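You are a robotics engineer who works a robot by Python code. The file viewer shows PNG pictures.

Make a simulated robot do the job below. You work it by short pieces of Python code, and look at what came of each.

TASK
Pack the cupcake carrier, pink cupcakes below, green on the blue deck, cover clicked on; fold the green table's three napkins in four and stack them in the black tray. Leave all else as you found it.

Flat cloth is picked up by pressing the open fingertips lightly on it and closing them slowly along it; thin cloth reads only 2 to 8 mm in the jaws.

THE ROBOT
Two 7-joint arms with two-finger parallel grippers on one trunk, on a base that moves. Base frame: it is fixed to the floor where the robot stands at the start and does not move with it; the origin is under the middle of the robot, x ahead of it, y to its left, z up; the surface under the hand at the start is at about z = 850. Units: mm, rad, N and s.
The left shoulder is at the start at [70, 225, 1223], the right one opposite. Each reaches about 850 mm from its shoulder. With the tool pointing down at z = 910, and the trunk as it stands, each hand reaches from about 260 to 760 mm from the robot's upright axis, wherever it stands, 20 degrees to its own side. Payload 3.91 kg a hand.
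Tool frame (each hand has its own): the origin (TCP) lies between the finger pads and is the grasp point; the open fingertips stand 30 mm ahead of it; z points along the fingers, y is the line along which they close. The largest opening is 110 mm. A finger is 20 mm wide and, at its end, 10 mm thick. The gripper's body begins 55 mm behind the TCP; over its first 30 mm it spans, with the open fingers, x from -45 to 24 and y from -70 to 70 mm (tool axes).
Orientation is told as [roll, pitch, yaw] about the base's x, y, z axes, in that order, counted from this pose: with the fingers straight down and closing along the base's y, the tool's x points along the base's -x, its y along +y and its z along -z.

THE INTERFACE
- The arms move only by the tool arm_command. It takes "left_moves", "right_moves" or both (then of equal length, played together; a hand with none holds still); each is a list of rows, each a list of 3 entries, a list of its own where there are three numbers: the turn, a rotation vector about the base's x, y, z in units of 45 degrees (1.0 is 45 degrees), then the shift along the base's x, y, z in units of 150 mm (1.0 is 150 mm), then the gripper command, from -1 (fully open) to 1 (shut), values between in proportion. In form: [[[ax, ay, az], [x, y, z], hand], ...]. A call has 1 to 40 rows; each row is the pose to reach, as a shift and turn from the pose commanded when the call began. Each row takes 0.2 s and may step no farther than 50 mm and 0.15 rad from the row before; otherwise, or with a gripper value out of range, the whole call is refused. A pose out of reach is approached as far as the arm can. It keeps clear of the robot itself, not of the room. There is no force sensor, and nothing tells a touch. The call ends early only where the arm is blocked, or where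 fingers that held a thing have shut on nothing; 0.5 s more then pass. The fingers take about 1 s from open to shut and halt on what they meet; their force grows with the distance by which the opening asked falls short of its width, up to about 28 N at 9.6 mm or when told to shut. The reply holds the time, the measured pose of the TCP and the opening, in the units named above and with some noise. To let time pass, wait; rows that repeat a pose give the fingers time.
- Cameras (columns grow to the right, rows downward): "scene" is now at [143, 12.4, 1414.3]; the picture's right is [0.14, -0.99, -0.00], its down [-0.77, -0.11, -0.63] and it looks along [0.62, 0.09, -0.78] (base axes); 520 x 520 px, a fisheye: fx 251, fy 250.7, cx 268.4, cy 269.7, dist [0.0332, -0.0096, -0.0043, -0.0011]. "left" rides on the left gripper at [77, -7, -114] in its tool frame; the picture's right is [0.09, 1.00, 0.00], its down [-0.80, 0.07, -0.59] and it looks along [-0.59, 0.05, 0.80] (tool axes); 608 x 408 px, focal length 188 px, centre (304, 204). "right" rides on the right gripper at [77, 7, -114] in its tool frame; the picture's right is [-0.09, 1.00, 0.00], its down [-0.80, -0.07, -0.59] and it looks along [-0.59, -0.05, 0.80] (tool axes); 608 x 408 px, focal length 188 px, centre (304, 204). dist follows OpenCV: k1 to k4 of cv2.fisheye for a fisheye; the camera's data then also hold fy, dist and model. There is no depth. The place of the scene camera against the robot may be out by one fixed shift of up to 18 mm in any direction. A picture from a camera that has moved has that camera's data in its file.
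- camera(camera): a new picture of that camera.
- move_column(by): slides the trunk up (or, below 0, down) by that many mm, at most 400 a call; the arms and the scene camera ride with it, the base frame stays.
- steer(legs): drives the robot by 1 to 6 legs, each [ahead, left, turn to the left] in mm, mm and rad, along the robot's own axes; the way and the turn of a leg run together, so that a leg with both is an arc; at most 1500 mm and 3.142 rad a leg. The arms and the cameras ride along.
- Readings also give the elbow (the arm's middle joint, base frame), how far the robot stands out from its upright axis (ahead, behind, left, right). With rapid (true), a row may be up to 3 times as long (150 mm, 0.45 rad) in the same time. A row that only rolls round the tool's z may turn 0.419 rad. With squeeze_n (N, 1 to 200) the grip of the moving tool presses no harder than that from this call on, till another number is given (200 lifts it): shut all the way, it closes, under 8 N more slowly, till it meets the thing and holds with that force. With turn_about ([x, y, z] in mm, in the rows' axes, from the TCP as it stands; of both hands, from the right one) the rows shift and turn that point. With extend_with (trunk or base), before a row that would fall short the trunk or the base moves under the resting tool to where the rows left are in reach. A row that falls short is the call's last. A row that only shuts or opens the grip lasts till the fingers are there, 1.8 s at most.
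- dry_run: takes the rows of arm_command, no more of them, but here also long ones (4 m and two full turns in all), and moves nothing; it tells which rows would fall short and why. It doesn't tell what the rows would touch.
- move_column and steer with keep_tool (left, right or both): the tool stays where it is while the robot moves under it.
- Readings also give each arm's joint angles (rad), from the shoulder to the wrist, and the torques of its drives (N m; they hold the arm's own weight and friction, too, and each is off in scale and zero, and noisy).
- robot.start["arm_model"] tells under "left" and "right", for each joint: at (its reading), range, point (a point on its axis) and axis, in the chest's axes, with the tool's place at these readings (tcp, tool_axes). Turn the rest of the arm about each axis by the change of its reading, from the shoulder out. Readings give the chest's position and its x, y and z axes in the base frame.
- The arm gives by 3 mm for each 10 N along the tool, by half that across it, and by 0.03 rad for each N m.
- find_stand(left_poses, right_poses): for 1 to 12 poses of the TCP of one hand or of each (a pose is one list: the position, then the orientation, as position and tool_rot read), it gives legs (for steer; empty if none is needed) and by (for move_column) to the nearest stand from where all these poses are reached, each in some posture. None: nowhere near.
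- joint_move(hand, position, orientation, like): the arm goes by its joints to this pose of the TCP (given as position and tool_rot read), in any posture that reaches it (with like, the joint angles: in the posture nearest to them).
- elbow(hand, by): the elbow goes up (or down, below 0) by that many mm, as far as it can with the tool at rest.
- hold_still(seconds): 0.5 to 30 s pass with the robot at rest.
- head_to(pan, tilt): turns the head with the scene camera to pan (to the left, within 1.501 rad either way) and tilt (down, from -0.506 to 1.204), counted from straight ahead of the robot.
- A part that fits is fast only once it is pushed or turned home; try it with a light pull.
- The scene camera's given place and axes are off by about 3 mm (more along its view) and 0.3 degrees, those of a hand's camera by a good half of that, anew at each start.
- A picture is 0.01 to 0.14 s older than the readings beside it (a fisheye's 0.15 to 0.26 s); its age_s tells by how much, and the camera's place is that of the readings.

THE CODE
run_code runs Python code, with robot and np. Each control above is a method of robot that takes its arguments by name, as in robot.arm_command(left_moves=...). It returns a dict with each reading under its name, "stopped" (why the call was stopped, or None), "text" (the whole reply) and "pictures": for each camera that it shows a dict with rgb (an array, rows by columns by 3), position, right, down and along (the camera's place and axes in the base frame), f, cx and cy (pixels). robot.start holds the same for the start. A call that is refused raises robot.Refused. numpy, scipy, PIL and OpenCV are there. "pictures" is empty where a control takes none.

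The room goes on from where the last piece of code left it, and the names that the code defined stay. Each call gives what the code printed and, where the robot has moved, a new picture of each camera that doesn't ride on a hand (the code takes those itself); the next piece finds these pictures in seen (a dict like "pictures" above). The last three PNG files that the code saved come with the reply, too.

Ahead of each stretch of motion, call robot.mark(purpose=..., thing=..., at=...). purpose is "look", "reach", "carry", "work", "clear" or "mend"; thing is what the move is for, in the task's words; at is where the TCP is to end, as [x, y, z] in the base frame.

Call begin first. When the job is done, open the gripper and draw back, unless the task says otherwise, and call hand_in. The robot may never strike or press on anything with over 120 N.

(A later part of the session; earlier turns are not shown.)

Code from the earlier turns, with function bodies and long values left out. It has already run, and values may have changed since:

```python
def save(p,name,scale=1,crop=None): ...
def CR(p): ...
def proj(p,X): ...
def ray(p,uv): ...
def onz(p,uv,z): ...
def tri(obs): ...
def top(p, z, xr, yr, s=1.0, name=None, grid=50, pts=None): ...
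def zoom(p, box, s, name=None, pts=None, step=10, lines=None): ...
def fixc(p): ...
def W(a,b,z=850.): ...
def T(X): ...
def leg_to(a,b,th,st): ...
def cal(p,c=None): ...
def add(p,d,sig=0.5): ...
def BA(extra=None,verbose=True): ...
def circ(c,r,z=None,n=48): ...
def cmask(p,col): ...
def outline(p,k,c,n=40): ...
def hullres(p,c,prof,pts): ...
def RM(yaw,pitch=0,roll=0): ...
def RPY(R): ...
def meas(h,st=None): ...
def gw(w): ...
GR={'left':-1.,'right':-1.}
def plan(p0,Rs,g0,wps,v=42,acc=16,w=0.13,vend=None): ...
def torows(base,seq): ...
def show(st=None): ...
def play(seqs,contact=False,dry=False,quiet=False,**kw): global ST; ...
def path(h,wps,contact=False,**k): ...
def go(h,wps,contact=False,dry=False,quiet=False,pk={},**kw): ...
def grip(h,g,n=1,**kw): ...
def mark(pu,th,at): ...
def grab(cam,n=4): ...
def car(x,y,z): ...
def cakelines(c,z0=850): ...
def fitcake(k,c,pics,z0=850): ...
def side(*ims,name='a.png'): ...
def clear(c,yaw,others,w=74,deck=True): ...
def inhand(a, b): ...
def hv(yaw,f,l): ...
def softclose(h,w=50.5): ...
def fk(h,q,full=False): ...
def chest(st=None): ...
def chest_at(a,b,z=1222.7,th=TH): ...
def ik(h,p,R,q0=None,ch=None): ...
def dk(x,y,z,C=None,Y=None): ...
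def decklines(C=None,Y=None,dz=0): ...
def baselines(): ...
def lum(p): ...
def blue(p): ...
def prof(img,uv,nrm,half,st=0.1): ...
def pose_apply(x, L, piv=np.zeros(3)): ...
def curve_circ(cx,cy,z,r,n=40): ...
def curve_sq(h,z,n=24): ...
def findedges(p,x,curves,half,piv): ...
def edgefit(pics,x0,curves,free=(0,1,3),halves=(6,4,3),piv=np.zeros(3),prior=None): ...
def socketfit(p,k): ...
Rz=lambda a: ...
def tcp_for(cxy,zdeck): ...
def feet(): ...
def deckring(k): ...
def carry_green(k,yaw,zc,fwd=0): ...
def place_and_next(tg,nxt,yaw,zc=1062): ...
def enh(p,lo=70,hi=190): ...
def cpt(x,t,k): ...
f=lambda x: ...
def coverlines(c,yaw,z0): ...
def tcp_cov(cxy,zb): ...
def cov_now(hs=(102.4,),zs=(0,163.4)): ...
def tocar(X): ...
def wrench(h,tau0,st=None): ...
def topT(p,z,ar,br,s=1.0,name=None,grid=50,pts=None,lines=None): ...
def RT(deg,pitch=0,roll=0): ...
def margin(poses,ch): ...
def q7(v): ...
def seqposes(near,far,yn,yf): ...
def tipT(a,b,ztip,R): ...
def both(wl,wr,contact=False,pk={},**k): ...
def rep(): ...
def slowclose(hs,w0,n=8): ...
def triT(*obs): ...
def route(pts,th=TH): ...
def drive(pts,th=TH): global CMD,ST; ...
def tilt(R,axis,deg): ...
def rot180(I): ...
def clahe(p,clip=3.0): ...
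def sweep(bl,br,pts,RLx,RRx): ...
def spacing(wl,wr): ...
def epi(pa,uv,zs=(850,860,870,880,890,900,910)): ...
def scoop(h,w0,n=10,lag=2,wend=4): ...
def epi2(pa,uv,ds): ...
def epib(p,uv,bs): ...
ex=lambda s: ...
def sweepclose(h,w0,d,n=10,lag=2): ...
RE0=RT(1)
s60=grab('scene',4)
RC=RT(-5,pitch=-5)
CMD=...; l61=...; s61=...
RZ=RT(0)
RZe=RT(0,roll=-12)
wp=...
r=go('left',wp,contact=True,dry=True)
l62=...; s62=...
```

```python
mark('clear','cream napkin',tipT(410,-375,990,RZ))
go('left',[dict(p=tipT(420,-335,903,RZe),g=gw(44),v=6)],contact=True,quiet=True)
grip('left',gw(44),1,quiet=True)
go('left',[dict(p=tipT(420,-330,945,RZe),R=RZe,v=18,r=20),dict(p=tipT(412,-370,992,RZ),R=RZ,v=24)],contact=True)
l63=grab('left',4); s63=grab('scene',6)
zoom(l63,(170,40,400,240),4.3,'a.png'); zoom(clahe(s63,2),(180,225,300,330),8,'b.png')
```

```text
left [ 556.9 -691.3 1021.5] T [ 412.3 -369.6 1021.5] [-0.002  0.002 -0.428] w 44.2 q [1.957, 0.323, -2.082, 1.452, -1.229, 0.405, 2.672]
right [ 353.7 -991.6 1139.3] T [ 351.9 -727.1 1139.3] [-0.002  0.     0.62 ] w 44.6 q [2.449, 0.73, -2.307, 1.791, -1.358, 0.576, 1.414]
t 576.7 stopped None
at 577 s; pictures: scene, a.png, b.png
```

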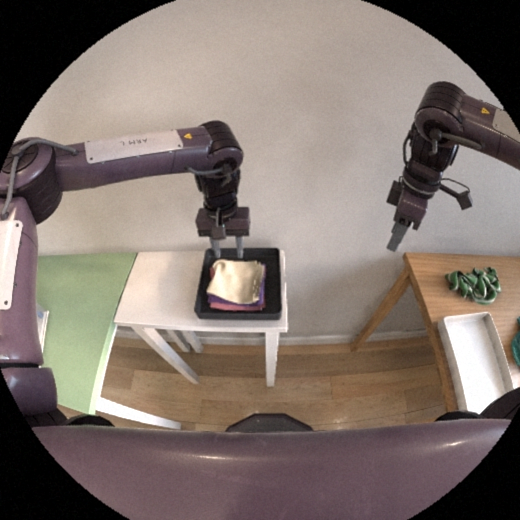

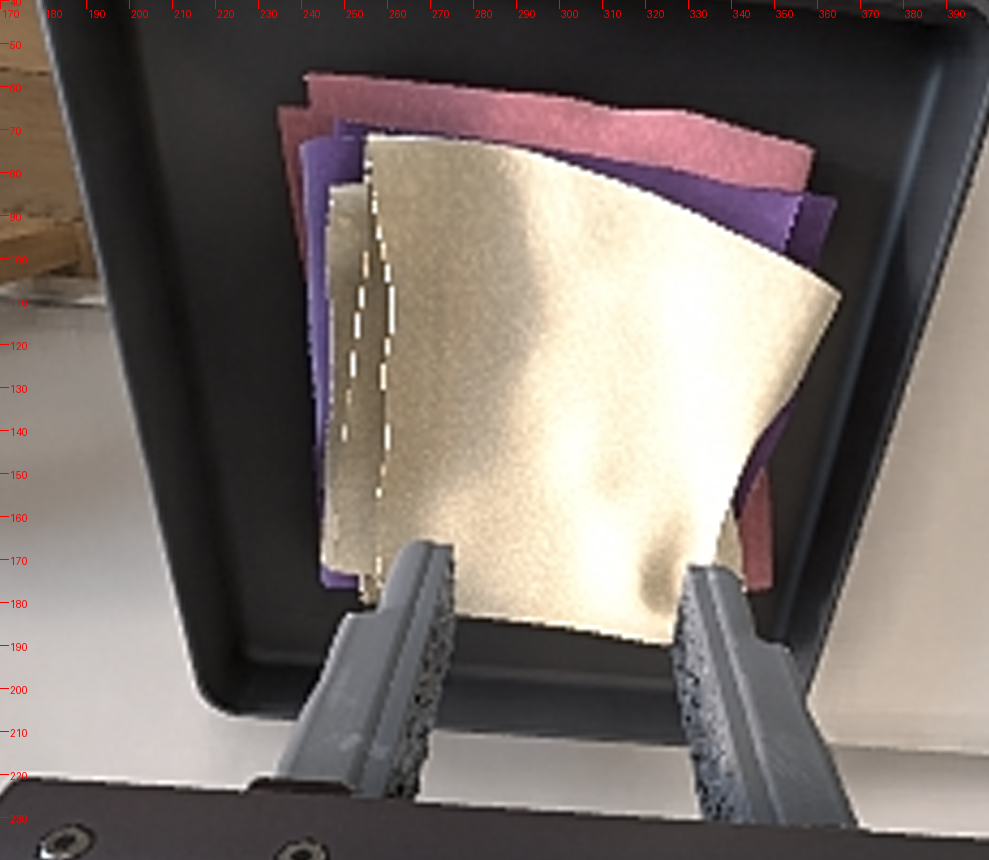

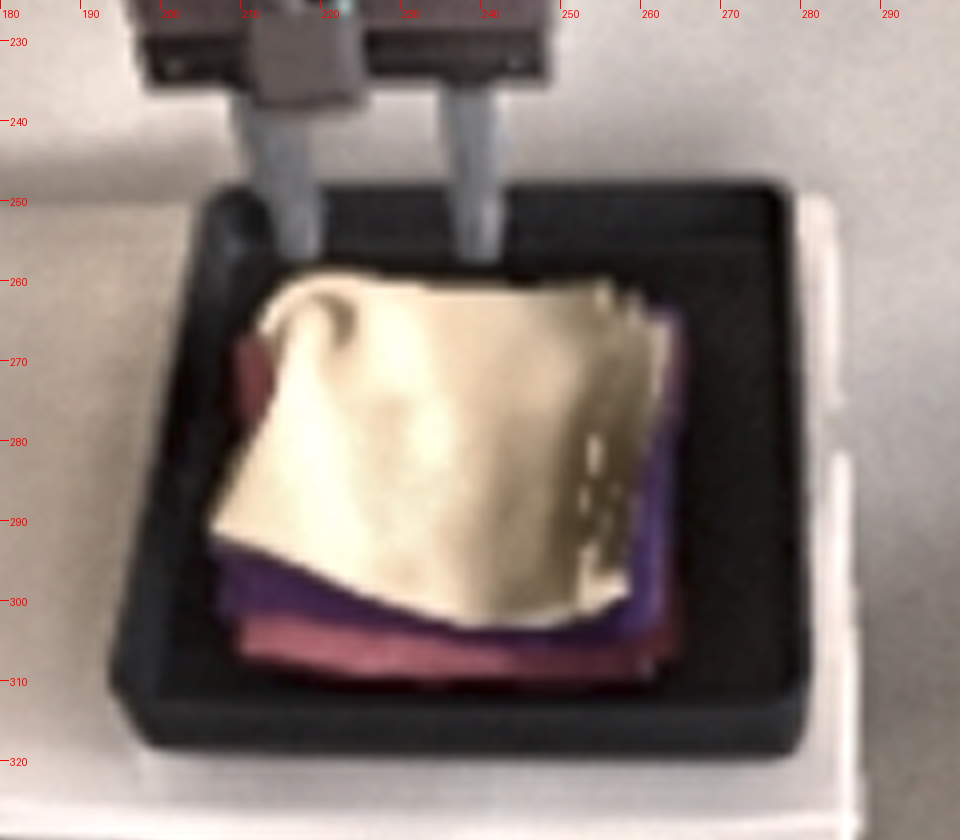

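```python
for n,a_,b_ in [('NL',(365.5,108.5),(206,290.5)),('NR top',(255,71.5),(253,301)),('NR low',(246.5,83),(258.5,298.5)),('FR top',(254,180),(255.5,260)),('FR low',(245.5,172),(263.5,265.5)),('FL',(330,189),(220,259)),('pink NL',(359,74),(210,306)),('pink NR',(241,57),(261,309))]:
    print(n,triT((l63,a_),(s63,b_)))
print(triT((l63,(255,71.5)),(l62,(198.5,57))),triT((l63,(246.5,83)),(l62,(193,76))),triT((l63,(245.5,172)),(l62,(210.5,192))),triT((l63,(254,180)),(l62,(222.5,204))))
topT(l63,890,(290,550),(-510,-250),3.5,'a.png')
```

```text
NL (array([ 368., -303.,  903.]), [1.0, 0.4])
NR top (array([ 345., -427.,  891.]), [0.2, 0.1])
NR low (array([ 357., -440.,  882.]), [0.5, 0.2])
FR top (array([ 463., -431.,  916.]), [0.3, 0.1])
FR low (array([ 472., -452.,  879.]), [0.1, 0.0])
FL (array([ 472., -327.,  909.]), [0.5, 0.2])
pink NL (array([ 337., -312.,  874.]), [0.6, 0.3])
pink NR (array([ 334., -447.,  868.]), [0.1, 0.0])
(array([ 345., -428.,  887.]), [0.1, 0.2]) (array([ 357., -440.,  883.]), [0.4, 0.5]) (array([ 473., -452.,  880.]), [0.4, 0.5]) (array([ 486., -439.,  880.]), [1.1, 1.3])
at 577 s; pictures: a.png
```

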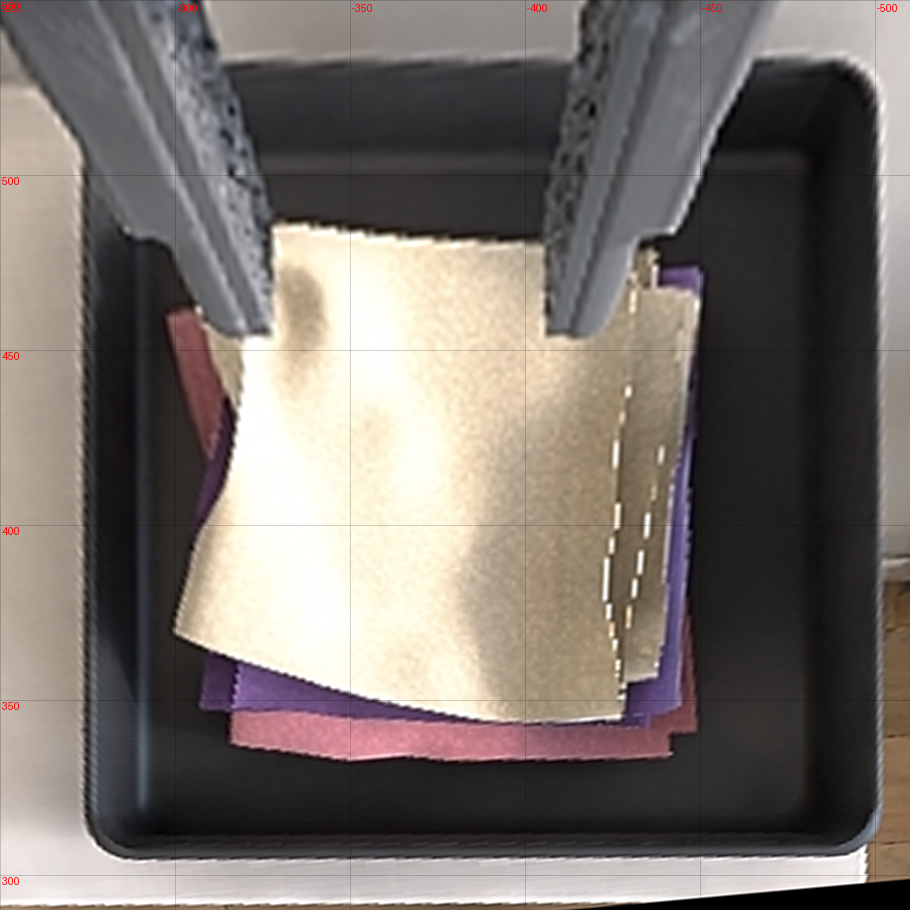

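```python
print(triT((l62,(222.5,204)),(s62,(255.5,260.5))),triT((l62,(222.5,204)),(s62,(259,262))))
P=epi(l62,(222.5,204),(880,890,900,910,920))
side(zoom(cal(clahe(s63,2)),(240,250,272,285),18,pts=P,step=5),zoom(l62,(195,150,255,220),9),name='a.png')
zoom(cal(l63),(235,150,280,195),18,'b.png',pts=P,step=5)
```

```text
(array([ 477., -429.,  894.]), [1.1, 0.4]) (array([ 487., -438.,  880.]), [1.0, 0.4])
at 577 s; pictures: a.png, b.png
```

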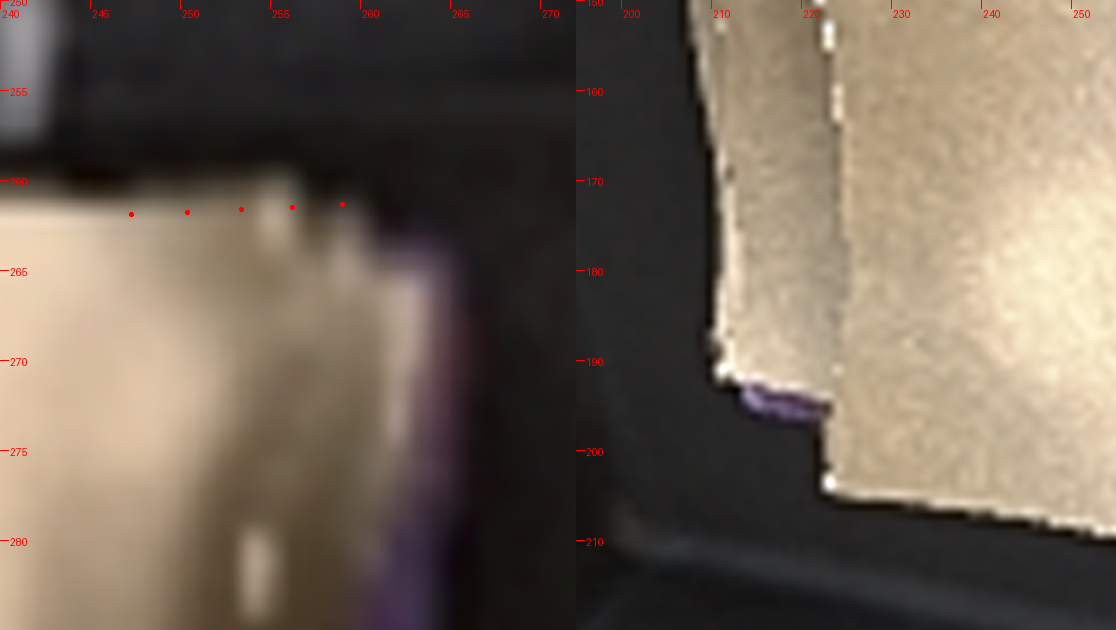

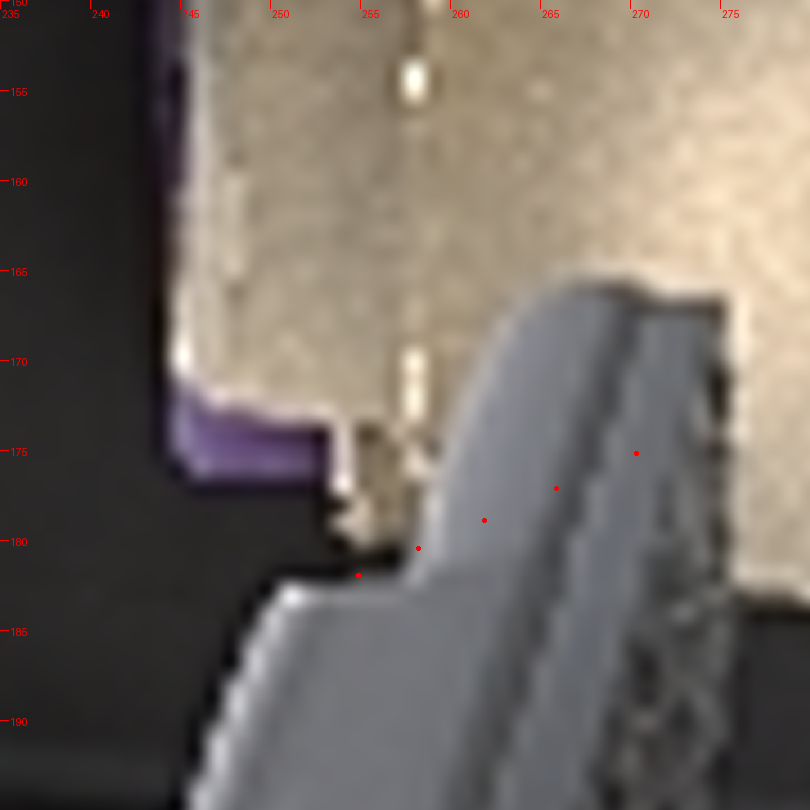

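```python
RLz=RT(-30)
wp=[dict(p=tipT(320,-300,1130,RLz),R=RLz,g=-1)]
wr=[dict(p=CMD['right'][0],g=-1)]
r=both(wp,wr,contact=True,dry=True)
if 'every row' in r['text']:
    mark('clear','napkins in the black tray',wp[-1]['p'])
    both(wp,wr,contact=True)
s64=grab('scene',4); zoom(clahe(s64,1.5),(170,220,310,335),7,'a.png')
mark('look','cupcake carrier',wp[-1]['p'])
ST=robot.head_to(pan=1.0,tilt=0.7)
s65=grab('scene',4); save(s65,'b.png',2)
cc=[W(25,433,1022),W(230,495,1022),W(291,292,1022),W(88,234,1022),W(25,433,1022)]
u=proj(cal(s65),W(158,368,950)); print(u)
side(zoom(cal(s65),(int(u[0]-55),int(u[1]-55),int(u[0]+55),int(u[1]+55)),5,lines=[cc]),zoom(cal(s60),(285,255,440,410),3.55,lines=[cc]),name='c.png')
```

```text
10 rows; every row is in reach
left [ 501.9 -589.6 1159.7] T [ 320.1 -299.9 1159.7] [ 0.002 -0.002 -0.956] w 108.6 q [2.47, 0.602, -2.178, 1.897, -1.312, 0.654, 2.194]
right [ 353.7 -991.7 1139. ] T [ 352.  -727.2 1139. ] [0.003 0.    0.621] w 109.9 q [2.445, 0.726, -2.309, 1.782, -1.36, 0.581, 1.407]
t 579.2 stopped None
[200.9753 247.3013]
at 581 s; pictures: scene, a.png, b.png, c.png
```

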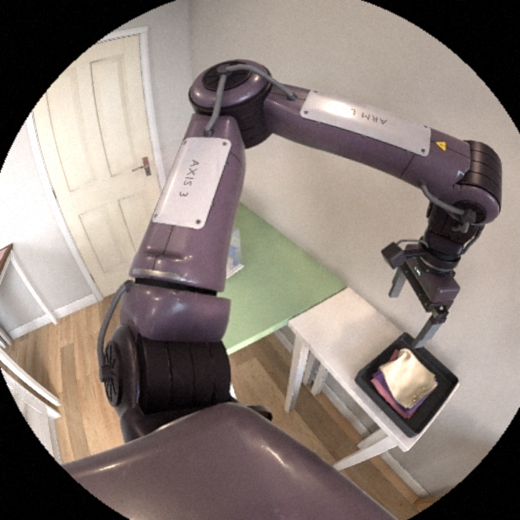

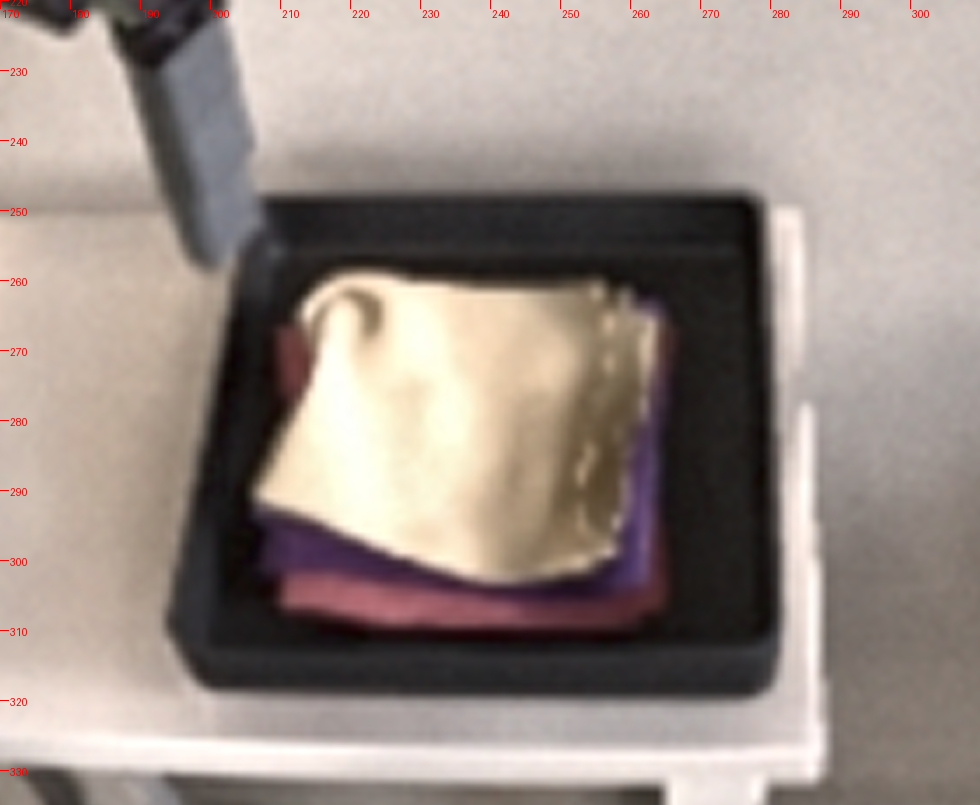

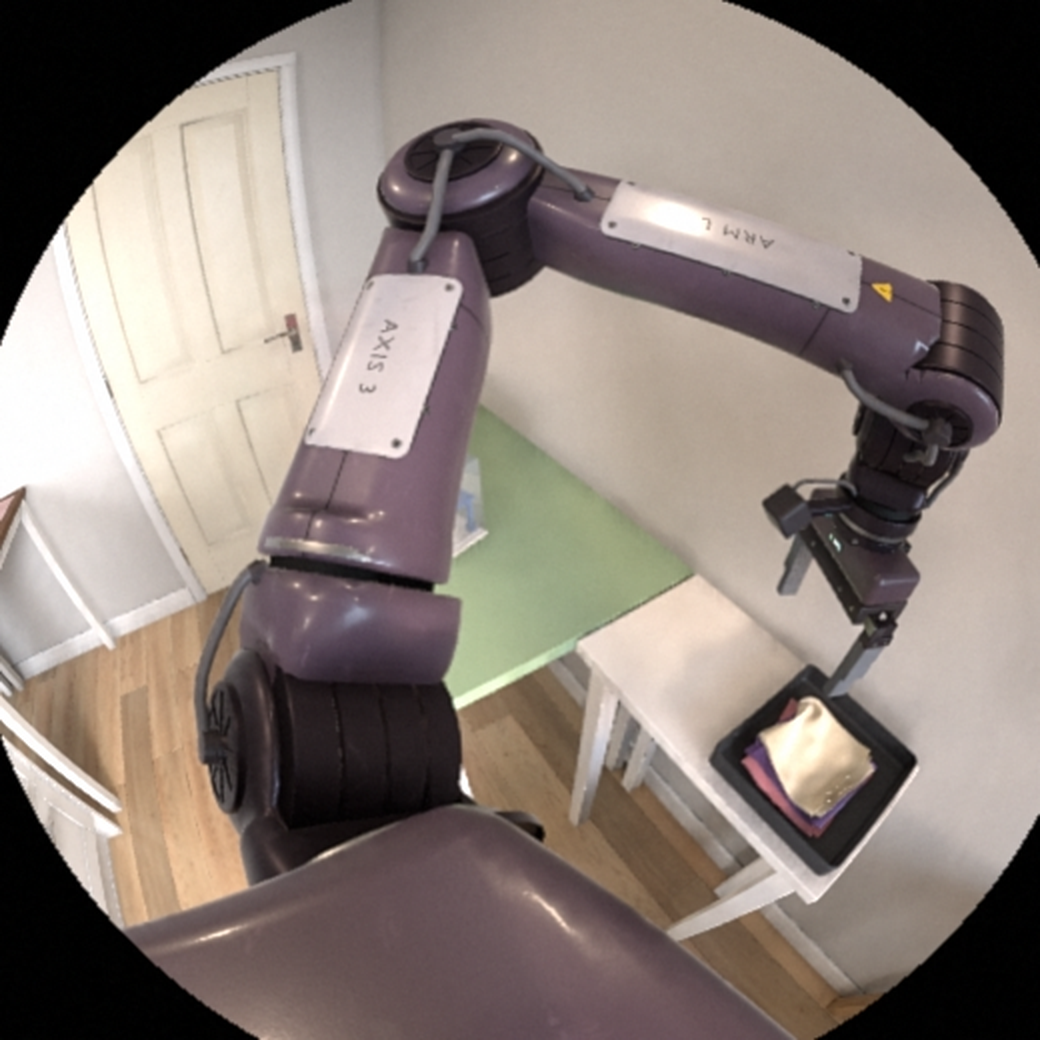

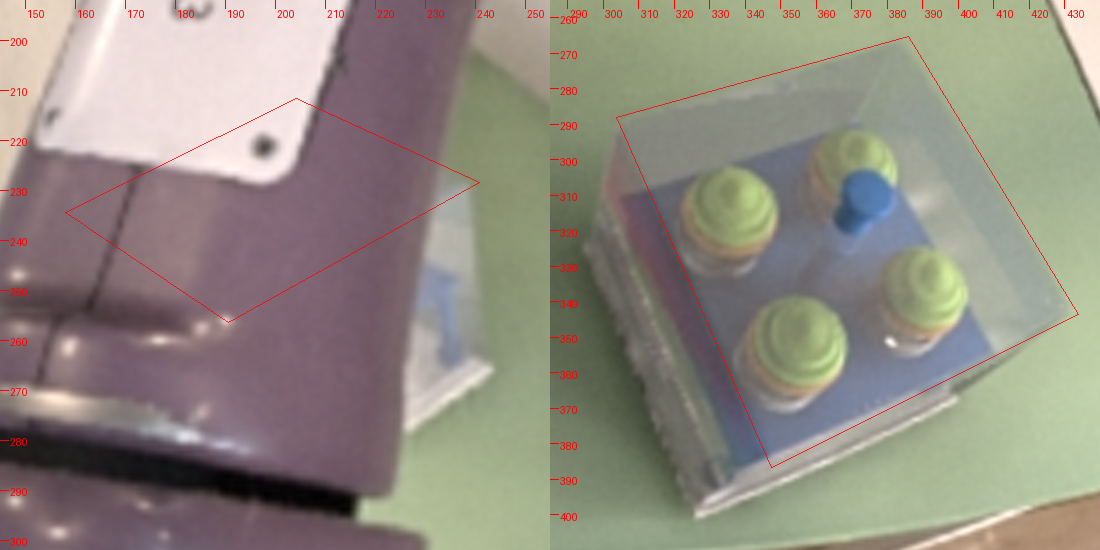

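Request:
hand_in()

```text
Handed in.
```

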